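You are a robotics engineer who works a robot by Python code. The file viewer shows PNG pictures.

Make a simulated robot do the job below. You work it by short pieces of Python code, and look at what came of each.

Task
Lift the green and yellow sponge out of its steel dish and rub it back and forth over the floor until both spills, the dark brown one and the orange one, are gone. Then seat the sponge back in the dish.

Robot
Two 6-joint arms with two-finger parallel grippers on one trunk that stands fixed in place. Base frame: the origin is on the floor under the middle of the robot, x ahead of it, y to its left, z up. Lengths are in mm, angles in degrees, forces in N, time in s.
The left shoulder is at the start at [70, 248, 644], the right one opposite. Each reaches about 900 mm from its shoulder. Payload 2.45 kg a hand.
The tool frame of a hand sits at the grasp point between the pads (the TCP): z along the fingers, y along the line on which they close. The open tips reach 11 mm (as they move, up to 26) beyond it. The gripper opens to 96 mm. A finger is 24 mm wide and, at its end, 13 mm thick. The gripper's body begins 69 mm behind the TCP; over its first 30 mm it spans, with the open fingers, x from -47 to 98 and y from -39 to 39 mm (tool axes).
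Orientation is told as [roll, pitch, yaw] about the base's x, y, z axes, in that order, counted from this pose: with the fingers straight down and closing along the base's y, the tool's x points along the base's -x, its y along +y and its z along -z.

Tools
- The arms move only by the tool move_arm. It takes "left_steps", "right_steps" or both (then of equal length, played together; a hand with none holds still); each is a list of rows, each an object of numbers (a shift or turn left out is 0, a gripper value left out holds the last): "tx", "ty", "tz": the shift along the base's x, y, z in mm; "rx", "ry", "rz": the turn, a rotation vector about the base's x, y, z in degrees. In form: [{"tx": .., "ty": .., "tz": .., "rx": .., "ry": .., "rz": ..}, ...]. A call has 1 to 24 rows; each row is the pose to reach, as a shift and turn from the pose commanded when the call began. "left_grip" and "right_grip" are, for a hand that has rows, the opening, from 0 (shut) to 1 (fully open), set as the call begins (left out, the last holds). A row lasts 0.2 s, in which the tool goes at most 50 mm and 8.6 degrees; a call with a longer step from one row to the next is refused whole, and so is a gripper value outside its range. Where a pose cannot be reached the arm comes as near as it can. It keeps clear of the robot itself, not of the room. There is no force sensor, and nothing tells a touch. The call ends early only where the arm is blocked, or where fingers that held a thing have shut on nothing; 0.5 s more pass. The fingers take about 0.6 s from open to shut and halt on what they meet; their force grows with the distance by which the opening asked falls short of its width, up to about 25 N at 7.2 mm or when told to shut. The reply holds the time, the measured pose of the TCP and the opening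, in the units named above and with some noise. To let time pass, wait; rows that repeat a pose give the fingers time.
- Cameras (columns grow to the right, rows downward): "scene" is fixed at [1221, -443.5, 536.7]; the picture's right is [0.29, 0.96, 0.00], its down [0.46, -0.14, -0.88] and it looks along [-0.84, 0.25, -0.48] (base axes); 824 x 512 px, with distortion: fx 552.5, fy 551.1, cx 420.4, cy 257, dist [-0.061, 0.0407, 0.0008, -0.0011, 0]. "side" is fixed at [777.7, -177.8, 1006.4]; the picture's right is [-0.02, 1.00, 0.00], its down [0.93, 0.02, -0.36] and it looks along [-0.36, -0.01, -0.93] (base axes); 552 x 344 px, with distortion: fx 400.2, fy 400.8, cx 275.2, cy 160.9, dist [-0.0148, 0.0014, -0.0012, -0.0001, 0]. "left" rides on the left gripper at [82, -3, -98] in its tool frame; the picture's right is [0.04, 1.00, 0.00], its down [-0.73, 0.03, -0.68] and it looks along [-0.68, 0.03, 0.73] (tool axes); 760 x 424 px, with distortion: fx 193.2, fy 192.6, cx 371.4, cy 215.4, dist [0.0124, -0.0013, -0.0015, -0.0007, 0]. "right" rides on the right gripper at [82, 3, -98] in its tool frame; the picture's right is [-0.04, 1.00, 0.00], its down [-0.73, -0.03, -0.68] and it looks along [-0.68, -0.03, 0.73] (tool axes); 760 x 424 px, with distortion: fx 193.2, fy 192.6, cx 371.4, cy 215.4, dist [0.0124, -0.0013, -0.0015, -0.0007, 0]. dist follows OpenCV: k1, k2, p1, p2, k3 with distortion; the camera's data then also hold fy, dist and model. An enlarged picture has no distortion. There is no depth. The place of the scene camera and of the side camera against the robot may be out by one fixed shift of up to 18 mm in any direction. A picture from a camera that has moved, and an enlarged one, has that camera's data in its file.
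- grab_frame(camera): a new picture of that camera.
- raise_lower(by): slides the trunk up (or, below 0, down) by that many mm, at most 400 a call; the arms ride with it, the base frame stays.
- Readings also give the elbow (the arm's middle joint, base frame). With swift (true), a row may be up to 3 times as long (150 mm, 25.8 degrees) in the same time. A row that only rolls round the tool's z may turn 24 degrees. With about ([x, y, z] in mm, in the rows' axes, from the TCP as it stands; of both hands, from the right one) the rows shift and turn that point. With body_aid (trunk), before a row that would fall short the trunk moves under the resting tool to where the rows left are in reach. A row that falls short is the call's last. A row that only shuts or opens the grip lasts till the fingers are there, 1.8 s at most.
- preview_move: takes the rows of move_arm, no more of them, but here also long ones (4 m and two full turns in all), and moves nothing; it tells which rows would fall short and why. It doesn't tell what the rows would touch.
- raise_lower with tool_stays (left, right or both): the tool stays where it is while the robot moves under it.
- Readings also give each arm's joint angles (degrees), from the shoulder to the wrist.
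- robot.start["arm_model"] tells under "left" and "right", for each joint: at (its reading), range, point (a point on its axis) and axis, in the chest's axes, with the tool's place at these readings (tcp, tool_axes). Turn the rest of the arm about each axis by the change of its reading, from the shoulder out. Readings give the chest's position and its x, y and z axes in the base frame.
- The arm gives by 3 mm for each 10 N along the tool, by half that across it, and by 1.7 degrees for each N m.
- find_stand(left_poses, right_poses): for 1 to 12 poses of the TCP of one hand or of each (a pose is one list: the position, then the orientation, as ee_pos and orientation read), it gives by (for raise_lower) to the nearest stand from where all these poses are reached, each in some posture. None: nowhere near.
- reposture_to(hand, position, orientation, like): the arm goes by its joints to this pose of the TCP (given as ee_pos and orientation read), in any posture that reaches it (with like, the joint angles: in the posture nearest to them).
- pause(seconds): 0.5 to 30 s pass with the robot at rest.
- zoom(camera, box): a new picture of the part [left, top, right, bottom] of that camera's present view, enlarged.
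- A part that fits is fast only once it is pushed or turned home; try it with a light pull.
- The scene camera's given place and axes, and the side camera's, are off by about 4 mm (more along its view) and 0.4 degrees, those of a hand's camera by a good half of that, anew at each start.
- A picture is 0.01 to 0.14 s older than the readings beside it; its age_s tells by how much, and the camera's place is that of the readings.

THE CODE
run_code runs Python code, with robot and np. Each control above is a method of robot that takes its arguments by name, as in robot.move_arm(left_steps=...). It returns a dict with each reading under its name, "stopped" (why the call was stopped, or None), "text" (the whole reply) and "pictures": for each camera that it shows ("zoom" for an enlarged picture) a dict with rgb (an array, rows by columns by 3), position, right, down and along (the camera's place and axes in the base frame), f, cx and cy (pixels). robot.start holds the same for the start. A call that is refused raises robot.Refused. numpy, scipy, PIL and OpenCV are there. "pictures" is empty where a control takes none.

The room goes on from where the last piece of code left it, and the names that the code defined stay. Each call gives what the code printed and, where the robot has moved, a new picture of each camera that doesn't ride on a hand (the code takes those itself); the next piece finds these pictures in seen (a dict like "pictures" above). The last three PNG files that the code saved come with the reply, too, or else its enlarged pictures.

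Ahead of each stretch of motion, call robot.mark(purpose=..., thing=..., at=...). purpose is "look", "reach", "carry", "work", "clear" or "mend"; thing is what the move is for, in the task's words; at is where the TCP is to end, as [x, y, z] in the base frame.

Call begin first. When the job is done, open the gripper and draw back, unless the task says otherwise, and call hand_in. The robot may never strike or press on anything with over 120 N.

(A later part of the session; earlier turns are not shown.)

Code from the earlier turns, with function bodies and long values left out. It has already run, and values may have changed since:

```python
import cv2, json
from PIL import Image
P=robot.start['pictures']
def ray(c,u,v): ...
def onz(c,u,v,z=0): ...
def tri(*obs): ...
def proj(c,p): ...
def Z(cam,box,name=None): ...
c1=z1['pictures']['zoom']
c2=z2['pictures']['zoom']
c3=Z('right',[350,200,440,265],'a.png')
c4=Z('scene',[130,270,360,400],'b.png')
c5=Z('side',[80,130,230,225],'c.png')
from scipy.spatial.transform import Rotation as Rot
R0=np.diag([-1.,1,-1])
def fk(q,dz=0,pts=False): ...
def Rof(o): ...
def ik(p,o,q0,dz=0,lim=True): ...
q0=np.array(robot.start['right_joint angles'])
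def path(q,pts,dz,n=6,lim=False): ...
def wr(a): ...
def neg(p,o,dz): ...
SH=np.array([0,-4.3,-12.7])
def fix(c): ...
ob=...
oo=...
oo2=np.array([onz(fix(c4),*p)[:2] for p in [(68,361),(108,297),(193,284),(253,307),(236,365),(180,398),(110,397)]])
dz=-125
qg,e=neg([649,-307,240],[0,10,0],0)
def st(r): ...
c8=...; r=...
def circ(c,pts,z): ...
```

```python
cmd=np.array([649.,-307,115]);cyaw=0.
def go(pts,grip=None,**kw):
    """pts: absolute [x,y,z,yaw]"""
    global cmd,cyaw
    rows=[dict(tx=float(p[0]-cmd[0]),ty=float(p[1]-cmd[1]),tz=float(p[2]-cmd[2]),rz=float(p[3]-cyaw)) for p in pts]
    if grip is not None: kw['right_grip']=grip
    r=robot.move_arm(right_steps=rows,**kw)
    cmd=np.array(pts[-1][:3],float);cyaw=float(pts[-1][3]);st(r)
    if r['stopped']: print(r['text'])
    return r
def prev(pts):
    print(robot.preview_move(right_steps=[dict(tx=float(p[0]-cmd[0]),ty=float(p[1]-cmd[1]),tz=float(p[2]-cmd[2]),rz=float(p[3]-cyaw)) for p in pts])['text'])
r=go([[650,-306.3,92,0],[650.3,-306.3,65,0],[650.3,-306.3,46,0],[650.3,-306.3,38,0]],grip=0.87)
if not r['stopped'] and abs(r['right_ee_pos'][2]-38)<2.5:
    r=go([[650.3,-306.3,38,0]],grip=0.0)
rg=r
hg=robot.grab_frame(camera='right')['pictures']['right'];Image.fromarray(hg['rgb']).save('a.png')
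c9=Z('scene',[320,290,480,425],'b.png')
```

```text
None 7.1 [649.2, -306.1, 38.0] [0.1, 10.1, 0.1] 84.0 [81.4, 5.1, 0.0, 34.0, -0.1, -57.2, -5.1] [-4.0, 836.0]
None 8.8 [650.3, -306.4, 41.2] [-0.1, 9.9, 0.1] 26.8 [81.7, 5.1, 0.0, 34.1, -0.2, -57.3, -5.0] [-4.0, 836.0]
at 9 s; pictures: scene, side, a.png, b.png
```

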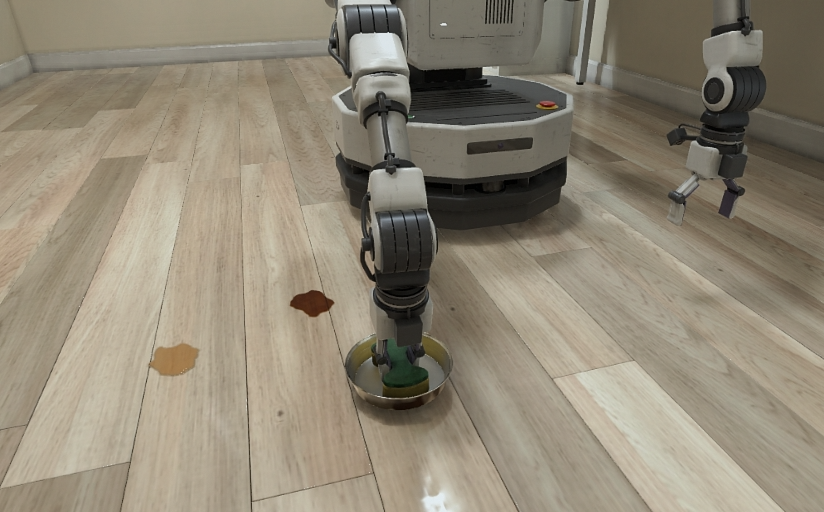

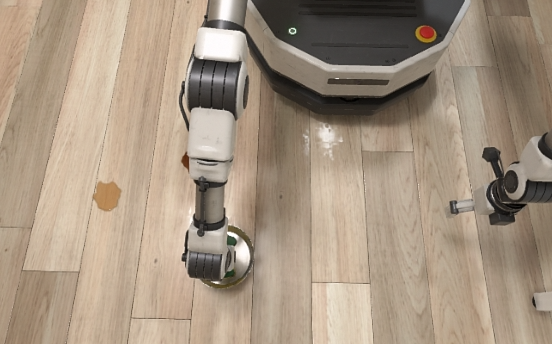

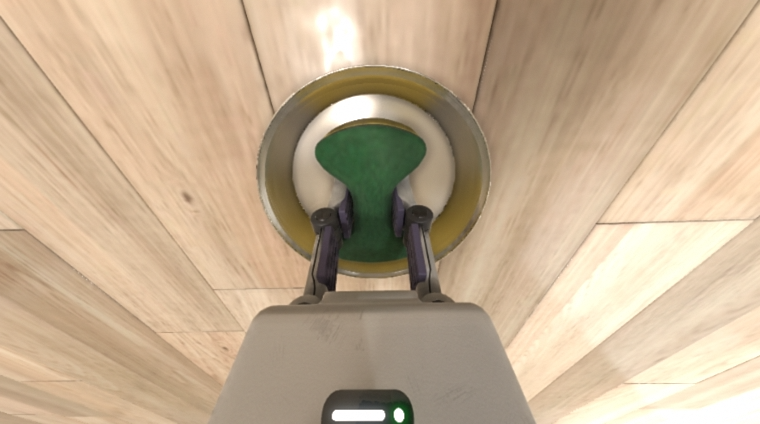

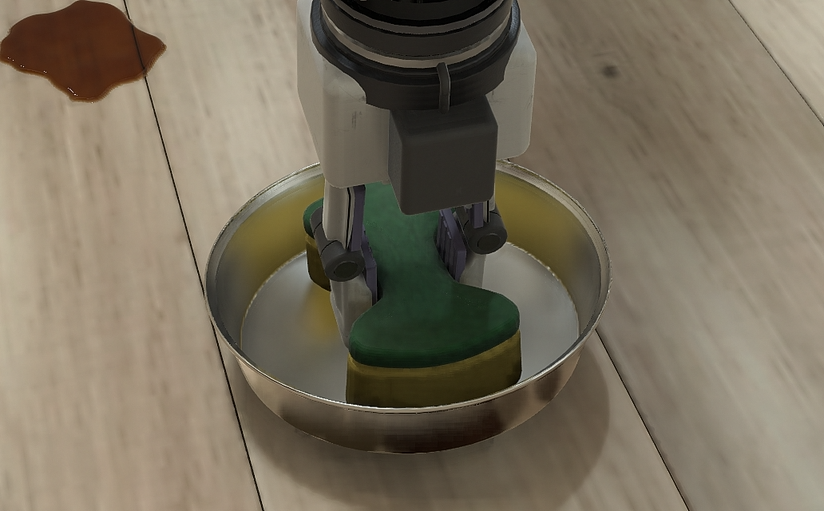

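```python
pts=[[650,-306.3,55,0],[648,-306.3,82,0],[636,-308,108,0],[602,-314,116,0],[558,-322,114,0],[513,-331,108,0],[468,-340,97,0],[428,-347,82,0],[403,-351,62,0]]
prev(pts)
robot.mark(purpose='carry',thing='green and yellow sponge',at=[403,-351,62])
r=go(pts)
h1=robot.grab_frame(camera='right')['pictures']['right'];Image.fromarray(h1['rgb']).save('a.png')
def around(cam,p,w,hh):
    u,v=proj(fix(P[cam]),p)[0];return [u-w,v-hh,u+w,v+hh]
c10=Z('scene',around('scene',[403,-365,35],70,45),'b.png')
hl=robot.grab_frame(camera='left')['pictures']['left'];print(proj(hl,[403,-351,30]));Image.fromarray(hl['rgb']).save('c.png')
```

```text
every row is in reach
None 11.7 [401.2, -351.3, 62.7] [0.1, 10.1, 0.1] 25.3 [104.8, 19.6, 0.0, 108.1, -56.5, -9.5, 38.1] [-4.0, 836.0]
[[1461.  618.]]
at 12 s; pictures: scene, side, a.png, b.png, c.png
```

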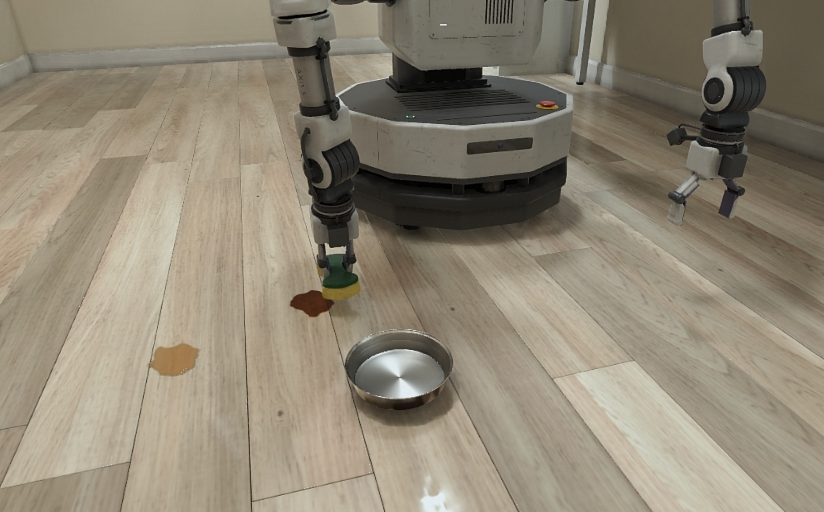

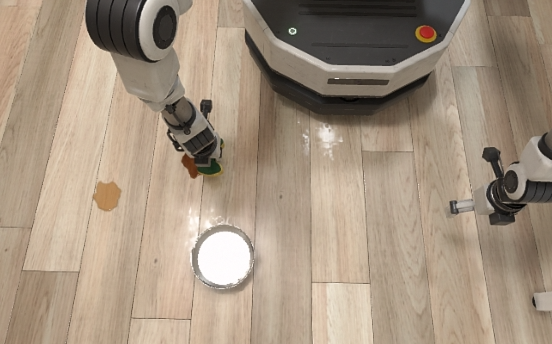

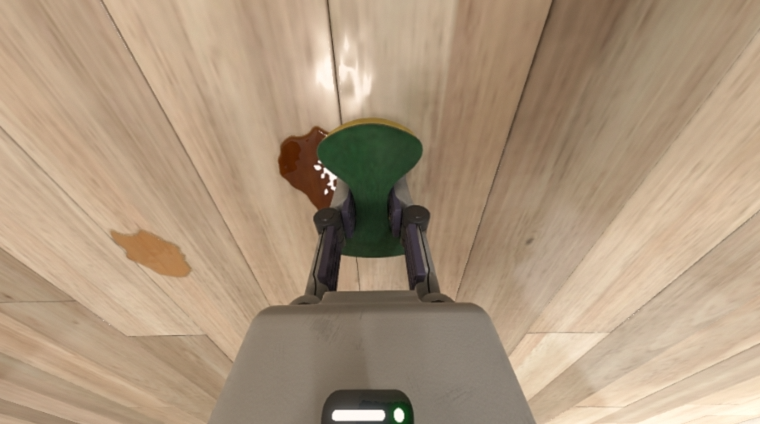

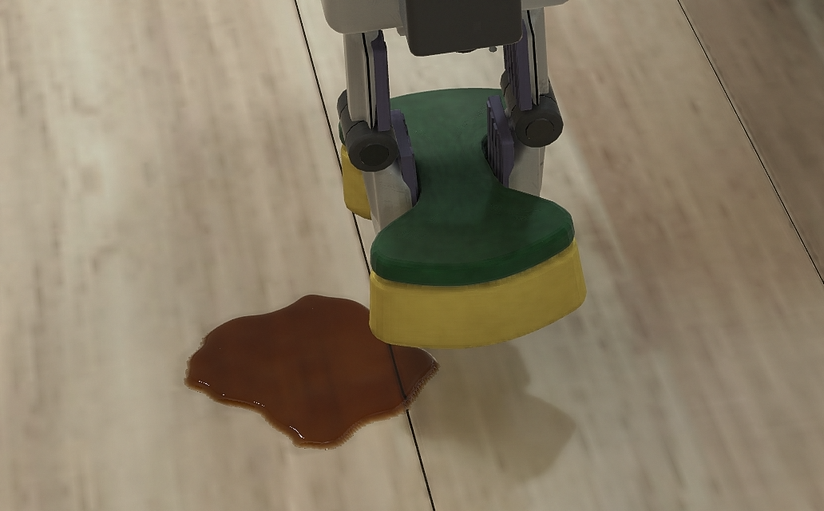

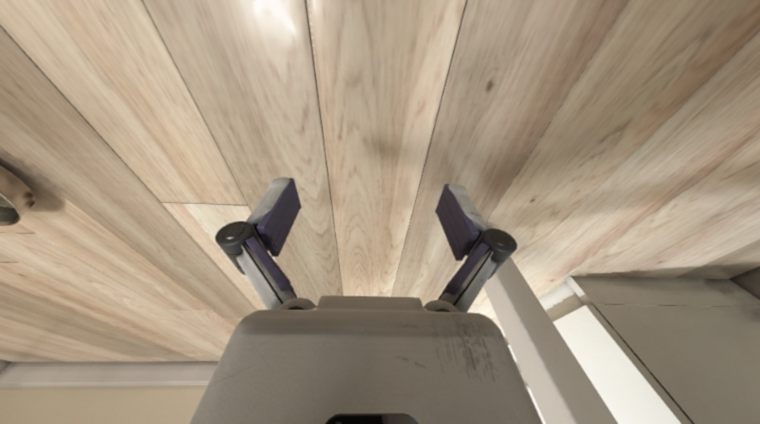

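```python
def onx(c,u,v,x):
    o,d=ray(c,u,v);return o+d*(x-o[0])/d[0]
for x in (445,450): print(onx(fix(c10),490,345,x),onx(fix(c10),485,258,x))
print(onz(fix(c10),438,366),onz(fix(c10),320,448))
print(onz(h1,371,124,62.7+3),onz(h1,373,257,62.7+3),onz(hg,371,124,45),onz(hg,373,263,45))
print([onz(h1,*p) for p in [(110,230),(142,230),(178,246),(191,271),(160,273),(278,165),(316,126)]])
c11=Z('side',around('side',[403,-365,35],45,30),'b.png')
```

```text
[ 445.  -348.8   25.1] [ 445.  -348.2   54.9]
[ 450.  -349.4   28.3] [ 450.  -348.9   58. ]
[ 413.1 -361.     0. ] [ 446.7 -401.     0. ]
[ 352.1 -349.2   65.7] [ 444.4 -351.3   65.7] [ 600.3 -304.8   45. ] [ 699.5 -307.2   45. ]
[array([ 457.5, -639.3,    0. ]), array([ 458.7, -605.1,    0. ]), array([ 483. , -579.8,    0. ]), array([ 525.3, -587.6,    0. ]), array([ 527.4, -628.9,    0. ]), array([ 391.3, -435.1,    0. ]), array([ 360.4, -394.5,    0. ])]
at 12 s; pictures: b.png
```

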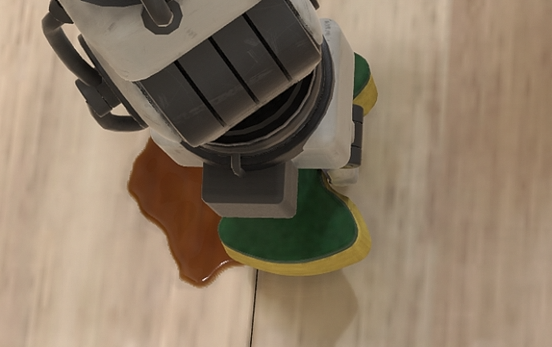

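```python
robot.mark(purpose='work',thing='dark brown spill',at=[403,-355,34])
r=go([[403,-352,45,0],[403,-355,34,0]])
c10=Z('scene',around('scene',[403,-375,25],70,45),'b.png')
h1=robot.grab_frame(camera='right')['pictures']['right'];Image.fromarray(h1['rgb']).save('a.png')
```

```text
None 12.9 [401.4, -355.4, 34.1] [0.1, 10.0, 0.2] 22.9 [100.1, 18.9, 0.0, 104.1, -52.0, -7.9, 33.6] [-4.0, 836.0]
at 13 s; pictures: scene, side, b.png, a.png
```

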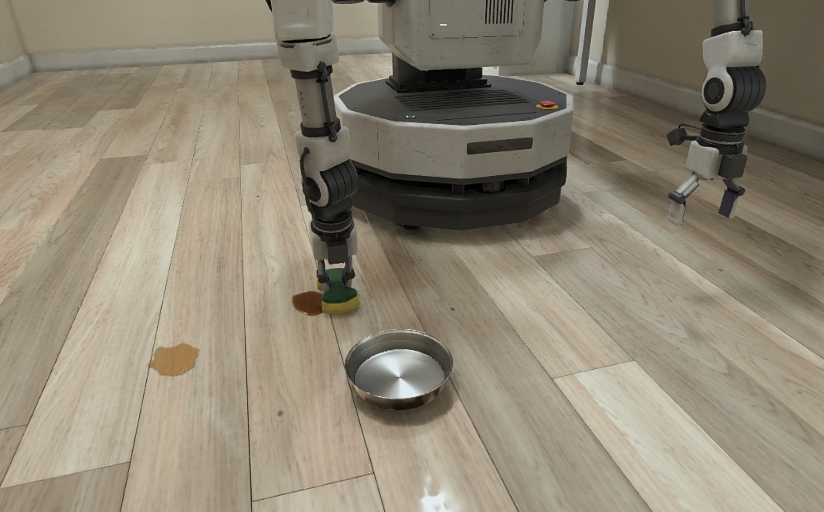

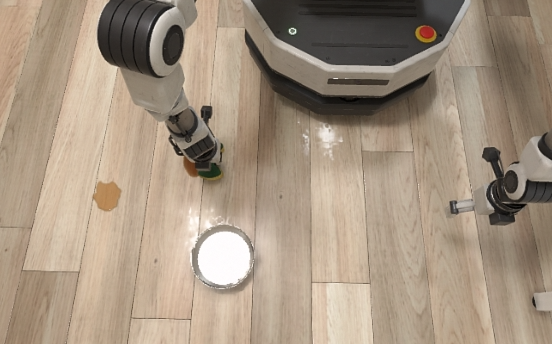

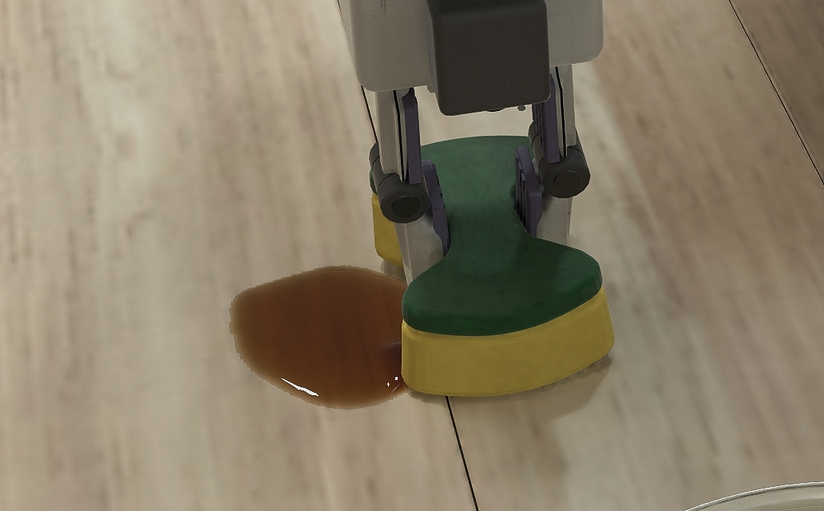

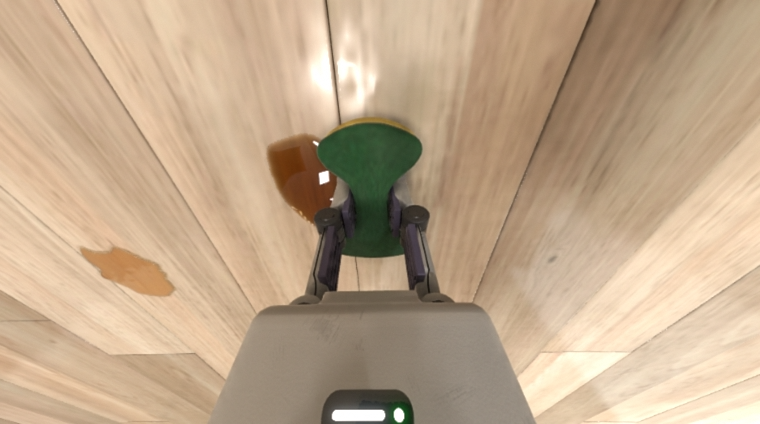

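```python
def strokes(C,yaw,z,seq,n=4):
    """seq: list of (a along the sponge's length, b across), the first is the start"""
    u=np.array([np.cos(np.radians(yaw)),np.sin(np.radians(yaw))]);v=np.array([-u[1],u[0]]);out=[]
    for A,B in zip(seq[:-1],seq[1:]):
        A=np.array(A,float);B=np.array(B,float)
        for k in range(1,n+1):
            s=(1-np.cos(np.pi*k/n))/2;a,b=A+(B-A)*s
            out.append([*(np.array(C)+a*u+b*v),z,yaw])
    return out
CB=(405,-401)
pts=[[404,-355,31,0]]+strokes(CB,0,31,[(0,46),(0,-50),(0,50),(0,-50),(0,55)])
prev(pts)
robot.mark(purpose='work',thing='dark brown spill',at=[float(x) for x in pts[-1][:3]])
r=go(pts)
c10=Z('scene',around('scene',[403,-390,20],70,45),'b.png')
h1=robot.grab_frame(camera='right')['pictures']['right'];Image.fromarray(h1['rgb']).save('a.png')
```

```text
every row is in reach
None 16.8 [404.7, -346.8, 31.3] [0.1, 10.0, 0.2] 22.9 [99.6, 17.3, 0.0, 103.7, -48.6, -7.4, 31.8] [-4.0, 836.0]
at 17 s; pictures: scene, side, b.png, a.png
```

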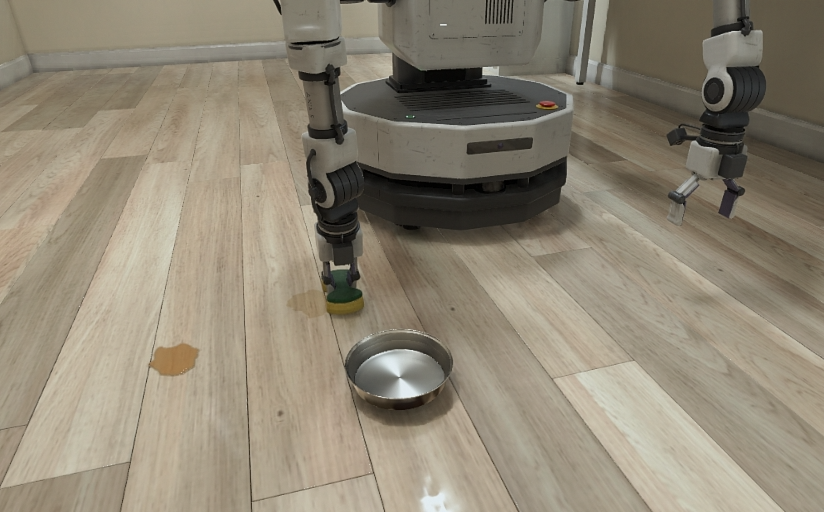

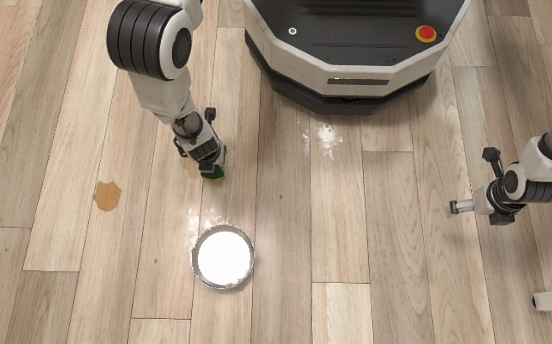

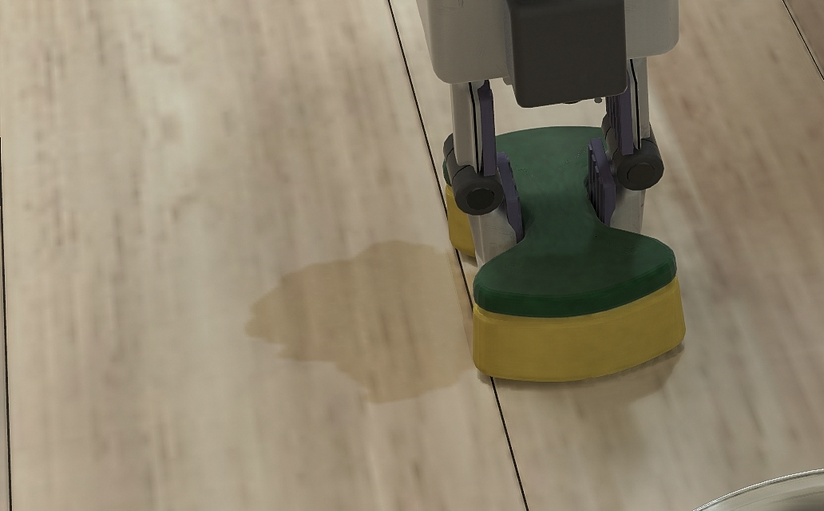

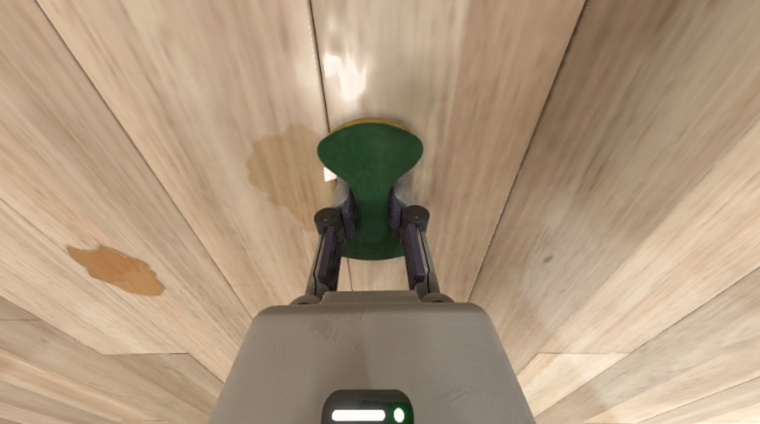

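```python
def rect(c,C,half=90,res=0.5):
    g=np.arange(-half,half,res);X,Y=np.meshgrid(g+C[0],g+C[1],indexing='ij')
    uv=proj(c,np.c_[X.ravel(),Y.ravel(),np.zeros(X.size)]).reshape(*X.shape,2).astype('f4')
    return cv2.remap(c['rgb'],uv[...,0],uv[...,1],cv2.INTER_LINEAR)
def chroma(im):
    f=cv2.GaussianBlur(im.astype('f4'),(0,0),2)+1;return np.log(f[...,0]/f[...,2])
def panel(ims,name):
    top=np.hstack(ims);bot=[]
    for im in ims:
        k=chroma(im);k=k-np.median(k[im.sum(2)>30]);bot.append(np.repeat(np.clip(100+k*600,0,255).astype('u1')[...,None],3,2))
    Image.fromarray(np.vstack([top,np.hstack(bot)])).save(name)
b1=rect(fix(c10),CB)
pts=strokes(CB,0,29.5,[(0,55),(-10,-50),(-10,50),(0,-50),(10,50),(10,-50),(0,58)])
robot.mark(purpose='work',thing='dark brown spill',at=[float(x) for x in pts[-1][:3]])
r=go(pts)
c10=Z('scene',around('scene',[403,-390,20],70,45),'b.png')
h1=robot.grab_frame(camera='right')['pictures']['right'];Image.fromarray(h1['rgb']).save('a.png')
b2=rect(fix(c10),CB);panel([b1,b2],'c.png')
for b in (b1,b2): k=chroma(b);print(float(k[150:200,140:190].mean()-k[150:200,40:80].mean()))
```

```text
None 22.0 [405.9, -341.7, 30.6] [0.0, 10.0, 0.1] 22.9 [99.4, 16.5, 0.0, 103.6, -48.2, -7.2, 32.3] [-4.0, 836.0]
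0.18285270035266876
0.15263496339321136
at 22 s; pictures: scene, side, b.png, a.png, c.png
```

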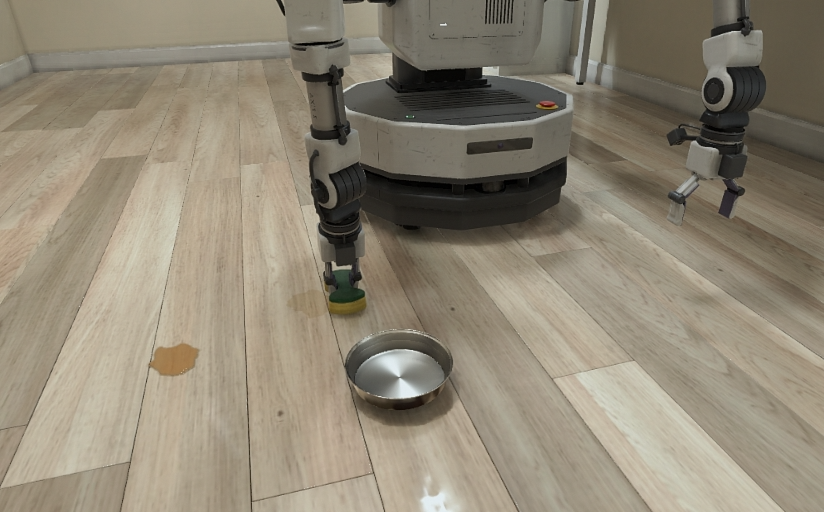

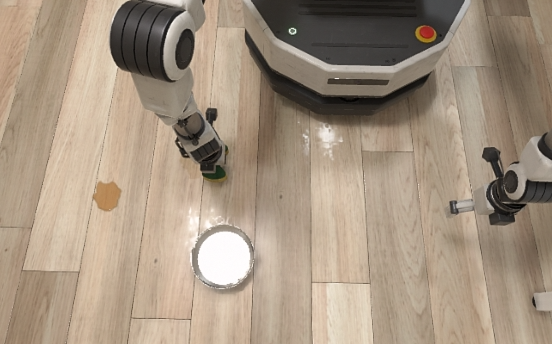

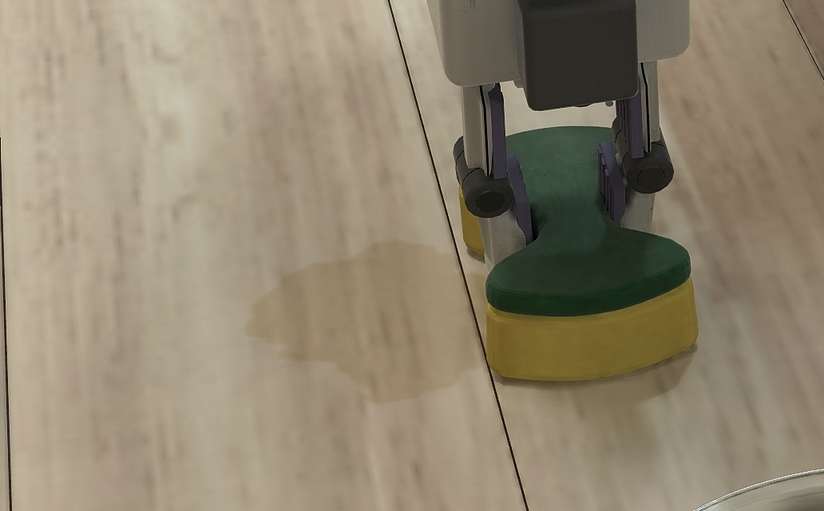

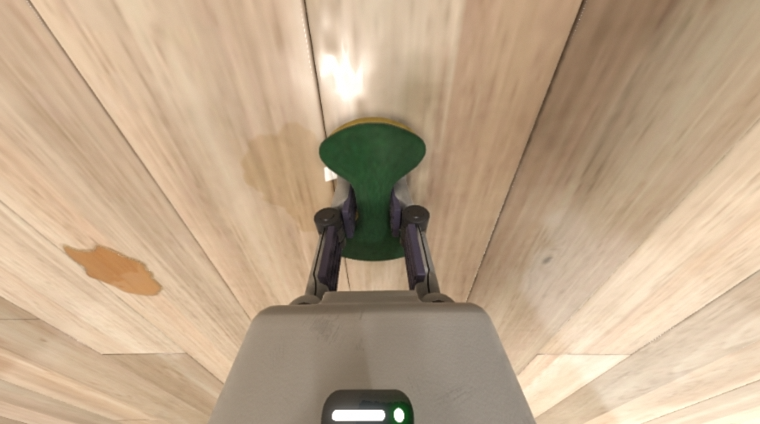

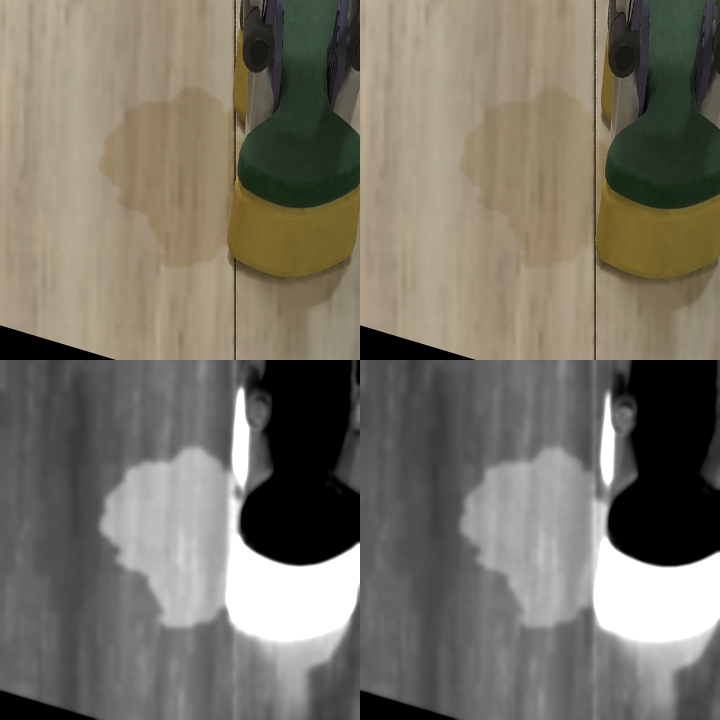

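```python
pts=strokes(CB,0,27.5,[(0,58),(-10,-47)],4)+strokes(CB,0,27.5,[(-10,-47),(-10,47),(0,-47),(10,47),(10,-47)],3)+strokes(CB,0,27.5,[(10,-47),(0,58)],4)
robot.mark(purpose='work',thing='dark brown spill',at=[float(x) for x in pts[-1][:3]])
r=go(pts)
c10=Z('scene',around('scene',[403,-390,20],70,45),'b.png')
h1=robot.grab_frame(camera='right')['pictures']['right'];Image.fromarray(h1['rgb']).save('a.png')
b3=rect(fix(c10),CB);panel([b2,b3],'c.png')
for b in (b2,b3): k=chroma(b);print(float(k[150:200,140:190].mean()-k[150:200,40:80].mean()))
```

```text
None 26.4 [406.9, -344.3, 28.4] [-0.1, 9.9, 0.1] 22.9 [99.1, 16.4, 0.0, 103.1, -47.4, -7.3, 31.4] [-4.0, 836.0]
0.15263496339321136
0.12914566695690155
at 26 s; pictures: scene, side, b.png, a.png, c.png
```

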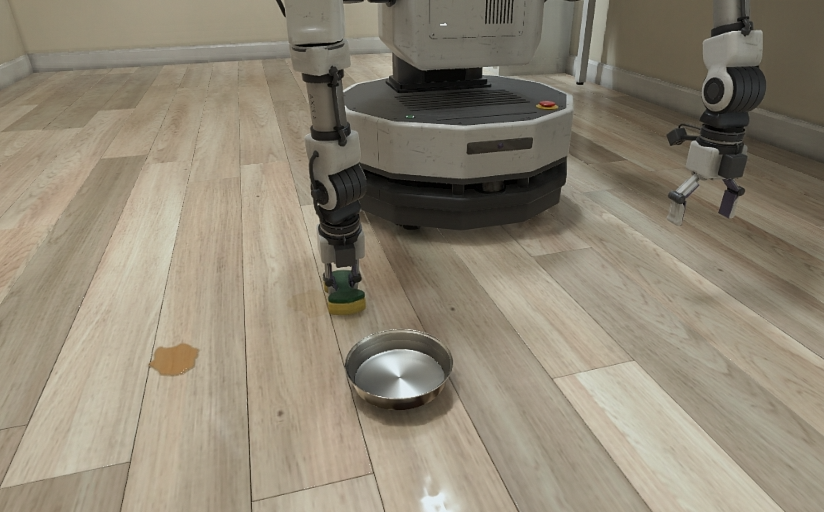

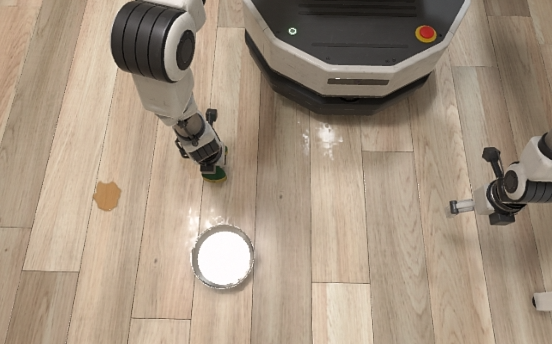

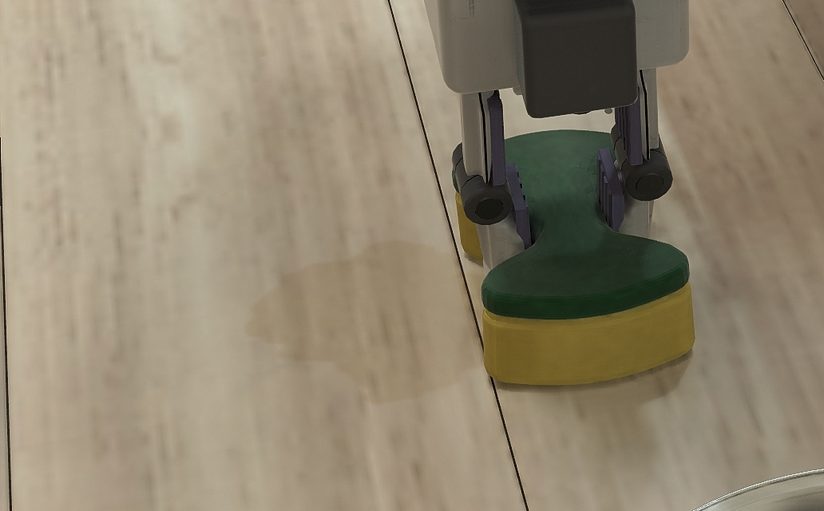

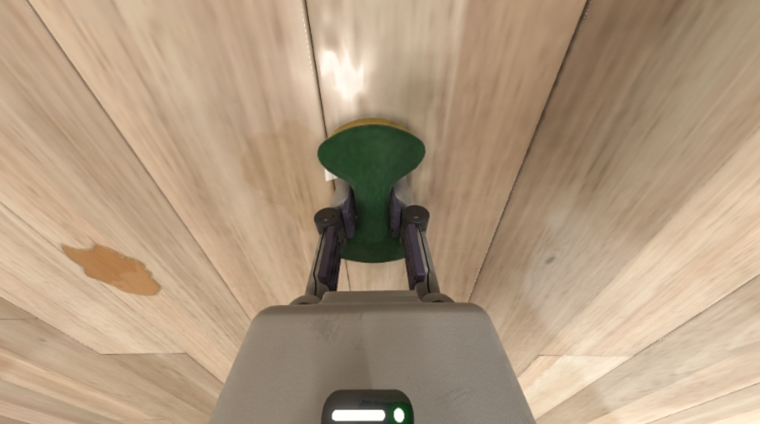

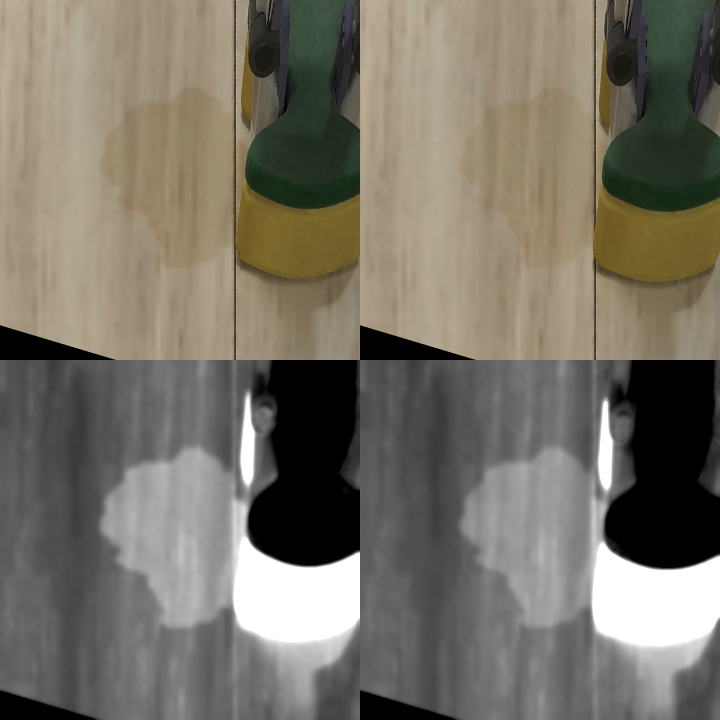

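```python
def rub(C,yaw,z,start,nstroke,A=47,lanes=(-8,-8,0,8,8,0),end=58):
    sg=-np.sign(start[1]);seq=[start]
    for i in range(nstroke-1):
        seq.append((lanes[i%len(lanes)],sg*A));sg=-sg
    seq.append((0,sg*end))
    pts=[]
    for a,b in zip(seq[:-1],seq[1:]):
        pts+=strokes(C,yaw,z,[a,b],3 if np.hypot(a[0]-b[0],a[1]-b[1])<98 else 4)
    return pts
def play(pts):
    i=0
    while i<len(pts):
        # cut at a stroke's turning point
        j=min(i+24,len(pts))
        if j<len(pts):
            while j>i+12:
                a,b,c=[np.array(pts[k][:2]) for k in (j-2,j-1,j)]
                if (b-a)@(c-b)<0: break
                j-=1
        r=go(pts[i:j]);i=j
        if r['stopped']: break
    return r
pts=rub(CB,0,27.5,(0,58),14)
robot.mark(purpose='work',thing='dark brown spill',at=[float(x) for x in pts[-1][:3]])
r=play(pts)
c10=Z('scene',around('scene',[403,-390,20],70,45),'b.png')
h1=robot.grab_frame(camera='right')['pictures']['right'];Image.fromarray(h1['rgb']).save('a.png')
b4=rect(fix(c10),CB);panel([b3,b4],'c.png')
for b in (b3,b4): k=chroma(b);print(float(k[150:200,140:190].mean()-k[150:200,40:80].mean()))
```

```text
None 31.2 [397.3, -447.5, 27.8] [0.4, 10.1, 0.0] 22.9 [100.0, 33.2, 0.0, 97.3, -47.7, -14.3, 15.2] [-4.0, 836.0]
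None 36.1 [406.6, -343.9, 27.0] [0.0, 10.3, 0.1] 22.9 [99.2, 16.6, 0.0, 103.3, -47.1, -7.3, 31.1] [-4.0, 836.0]
0.12914566695690155
0.0866561084985733
at 36 s; pictures: scene, side, b.png, a.png, c.png
```

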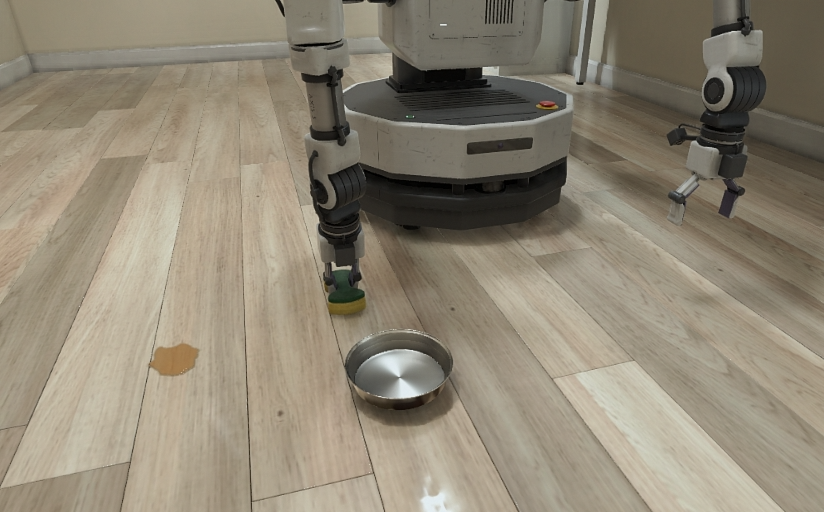

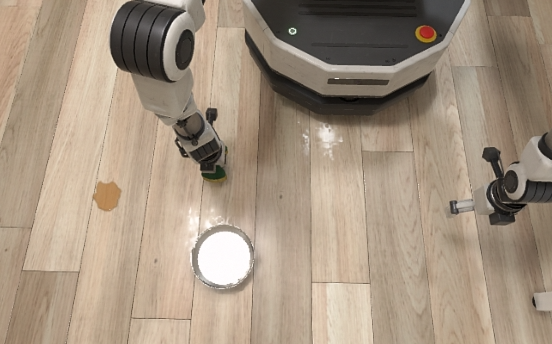

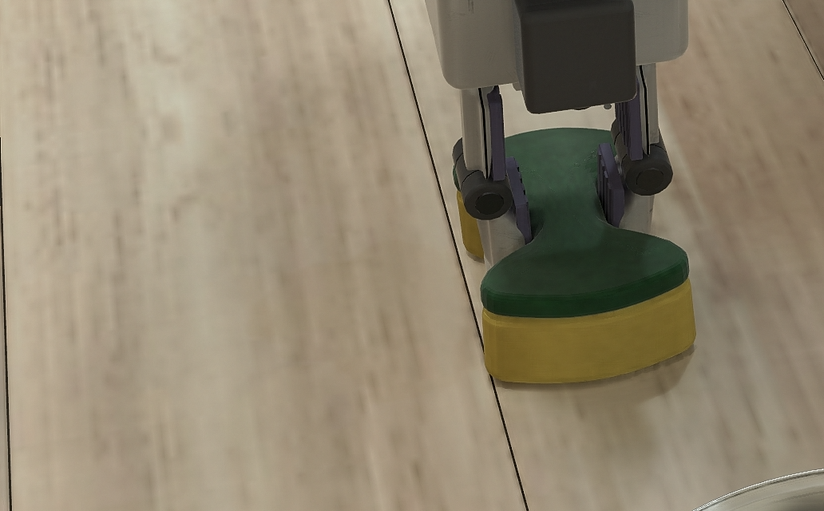

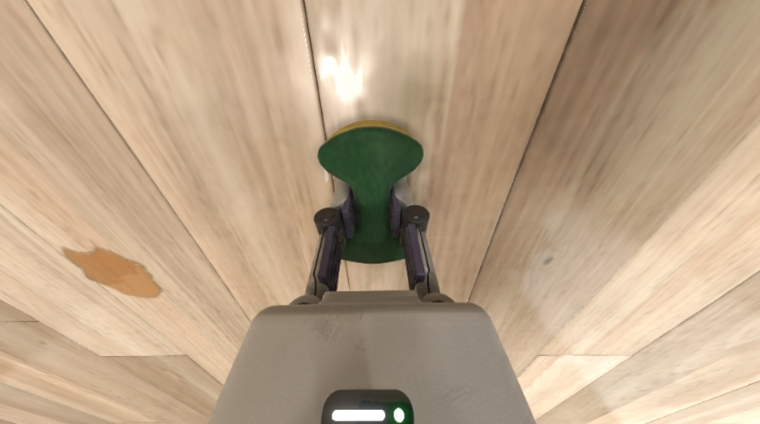

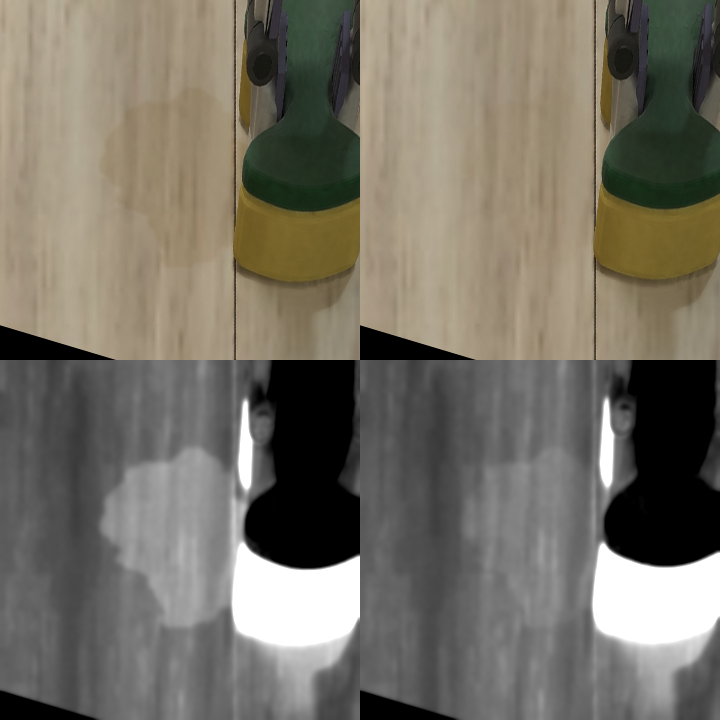

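```python
pts=rub((404,-403),0,28,(0,60),15,end=78)
robot.mark(purpose='work',thing='dark brown spill',at=[float(x) for x in pts[-1][:3]])
r=play(pts)
c10=Z('scene',around('scene',[403,-390,20],70,45),'b.png')
h1=robot.grab_frame(camera='right')['pictures']['right'];Image.fromarray(h1['rgb']).save('a.png')
b5=rect(fix(c10),CB);panel([b4,b5],'c.png')
for b in (b4,b5): k=chroma(b);print(float(k[150:200,140:190].mean()-k[290:320,140:190].mean()))
```

```text
None 41.0 [395.4, -450.3, 28.6] [0.3, 10.2, 0.1] 22.9 [99.9, 33.5, 0.0, 97.4, -48.7, -14.2, 15.9] [-4.0, 836.0]
None 46.0 [397.6, -356.2, 28.9] [0.0, 10.1, 0.0] 22.9 [99.3, 19.1, 0.0, 104.2, -57.3, -7.4, 39.0] [-4.0, 836.0]
None 47.2 [403.4, -480.0, 29.2] [0.3, 10.2, 0.0] 22.9 [99.7, 36.5, 0.0, 92.7, -40.8, -17.5, 4.6] [-4.0, 836.0]
0.012276262044906616
0.10086330771446228
at 48 s; pictures: scene, side, b.png, a.png, c.png
```

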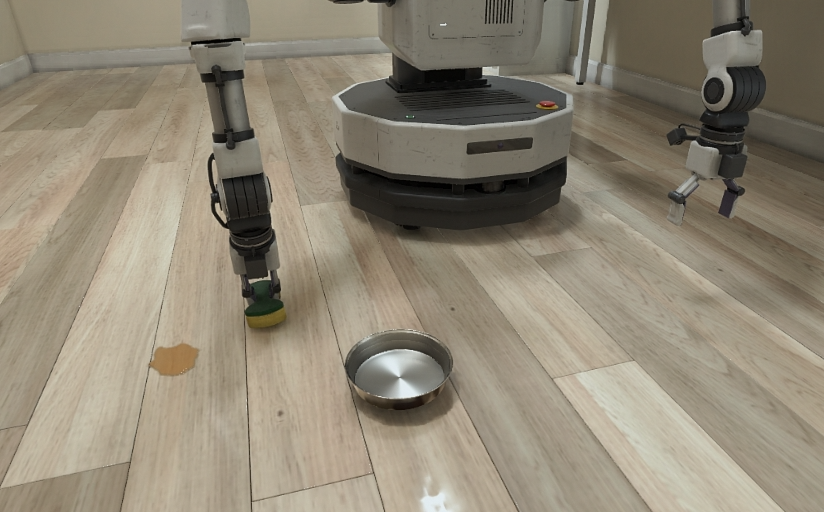

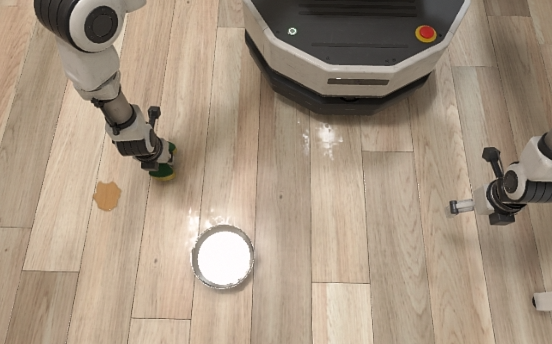

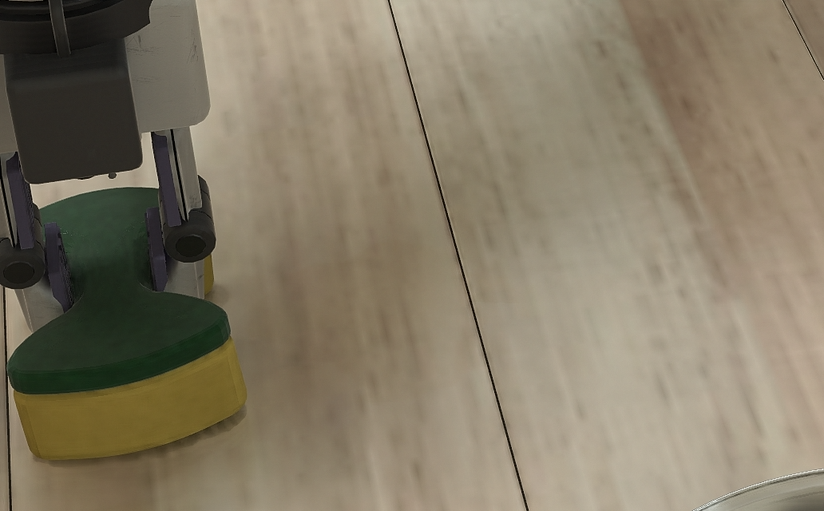

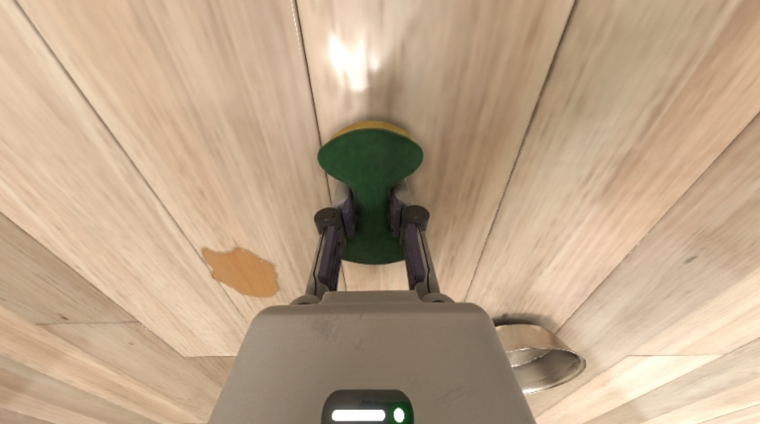

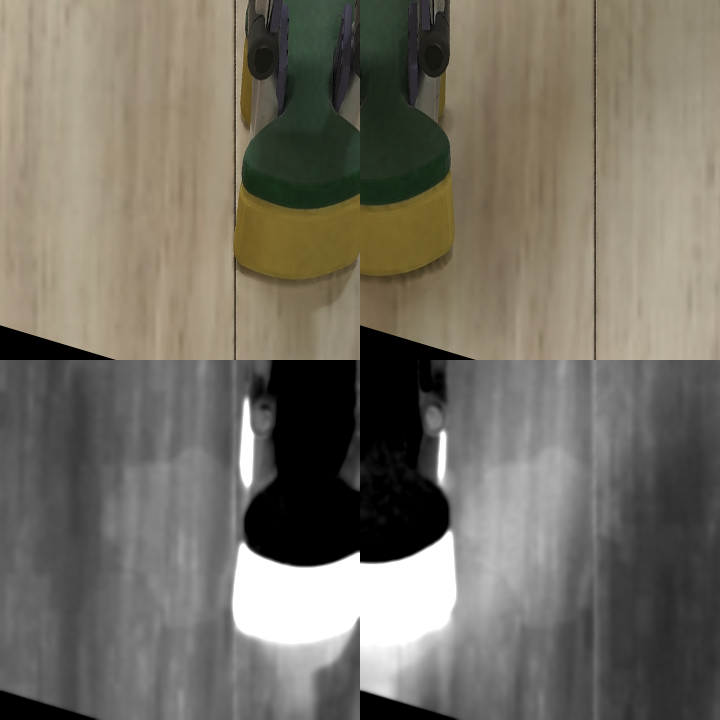

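```python
def lg(im): return np.log(im.astype('f4')+1)
def hp(a): return cv2.GaussianBlur(a,(0,0),1.5)-cv2.GaussianBlur(a,(0,0),7)
def dx(a): a=cv2.GaussianBlur(a,(0,0),2.5);return np.gradient(a,axis=0)
def level(im,T,sl):
    L=lg(im);t=dx(T)[sl].ravel();w=np.abs(t)>0.25*np.abs(t).max();out=[]
    th=hp(dx(T))[sl].ravel()
    for a in (L[...,0]-L[...,2],L[...,0],L[...,1],L[...,2]):
        y=hp(dx(a))[sl].ravel();out.append(round(float((y@th)/(th@th)),4))
    return out
D=chroma(b1)-chroma(b4);TB=(D>0.05).astype('f4');sl=(slice(70,290),slice(110,218))
for b in (b1,b2,b3,b4,b5): print(level(b,TB,sl))
def avg(cam,box,n=6):
    cs=[Z(cam,box) for _ in range(n)];c=dict(cs[0]);c['rgb']=np.mean([x['rgb'] for x in cs],0).astype('f4');return c
s5=rect(fix(avg('side',around('side',[*CB,0],45,36))),CB)
b5a=rect(fix(avg('scene',around('scene',[403,-390,20],70,45))),CB)
u,v=proj(h1,[*CB,0])[0]
r5=rect(avg('right',[u-110,v-90,u+110,v+90]),CB)
def panel2(ims,name,gain=2500):
    top=np.hstack(ims).astype('u1');bot=[]
    for im in ims:
        k=chroma(im);k=k-cv2.GaussianBlur(k,(1,0),sigmaX=0.1,sigmaY=20);bot.append(np.repeat(np.clip(128+k*gain,0,255).astype('u1')[...,None],3,2))
    Image.fromarray(np.vstack([top,np.hstack(bot)])).save(name)
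panel2([b5a,s5,r5],'c.png')
```

```text
[0.1021, -0.0643, -0.0933, -0.1664]
[0.077, -0.0499, -0.0695, -0.1269]
[0.0567, -0.0349, -0.05, -0.0916]
[0.0208, -0.0117, -0.0173, -0.0325]
[0.0211, -0.0088, -0.0169, -0.0299]
at 48 s; pictures: c.png
```

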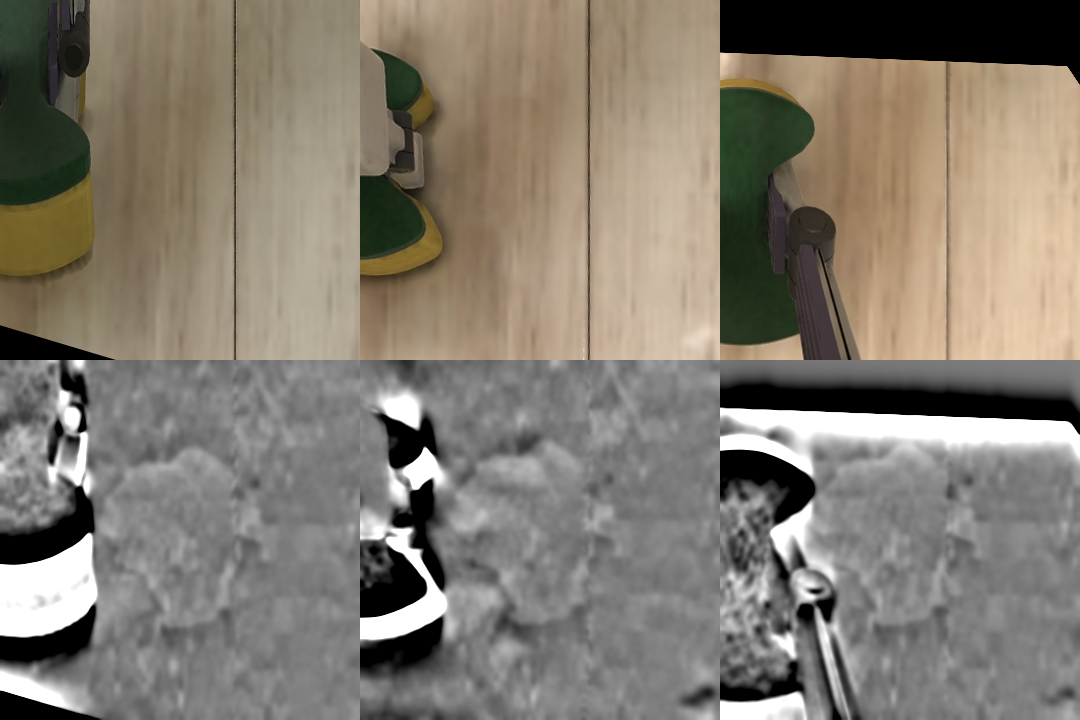

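```python
robot.mark(purpose='mend',thing='green and yellow sponge',at=[404,-481,41])
r=go([[404,-481,29,0],[404,-480.5,30,0],[404,-480,33,0],[404,-480,41,0]],grip=0.78)
h1=robot.grab_frame(camera='right')['pictures']['right'];Image.fromarray(h1['rgb']).save('a.png')
c10=Z('scene',around('scene',[403,-470,20],70,45),'b.png')
c8=Z('right',[260,90,500,290],'c.png')
```

```text
None 49.3 [402.8, -480.6, 40.4] [0.2, 9.8, 0.2] 75.0 [102.1, 37.6, 0.0, 94.6, -45.7, -18.2, 8.6] [-4.0, 836.0]
at 50 s; pictures: scene, side, a.png, b.png, c.png
```

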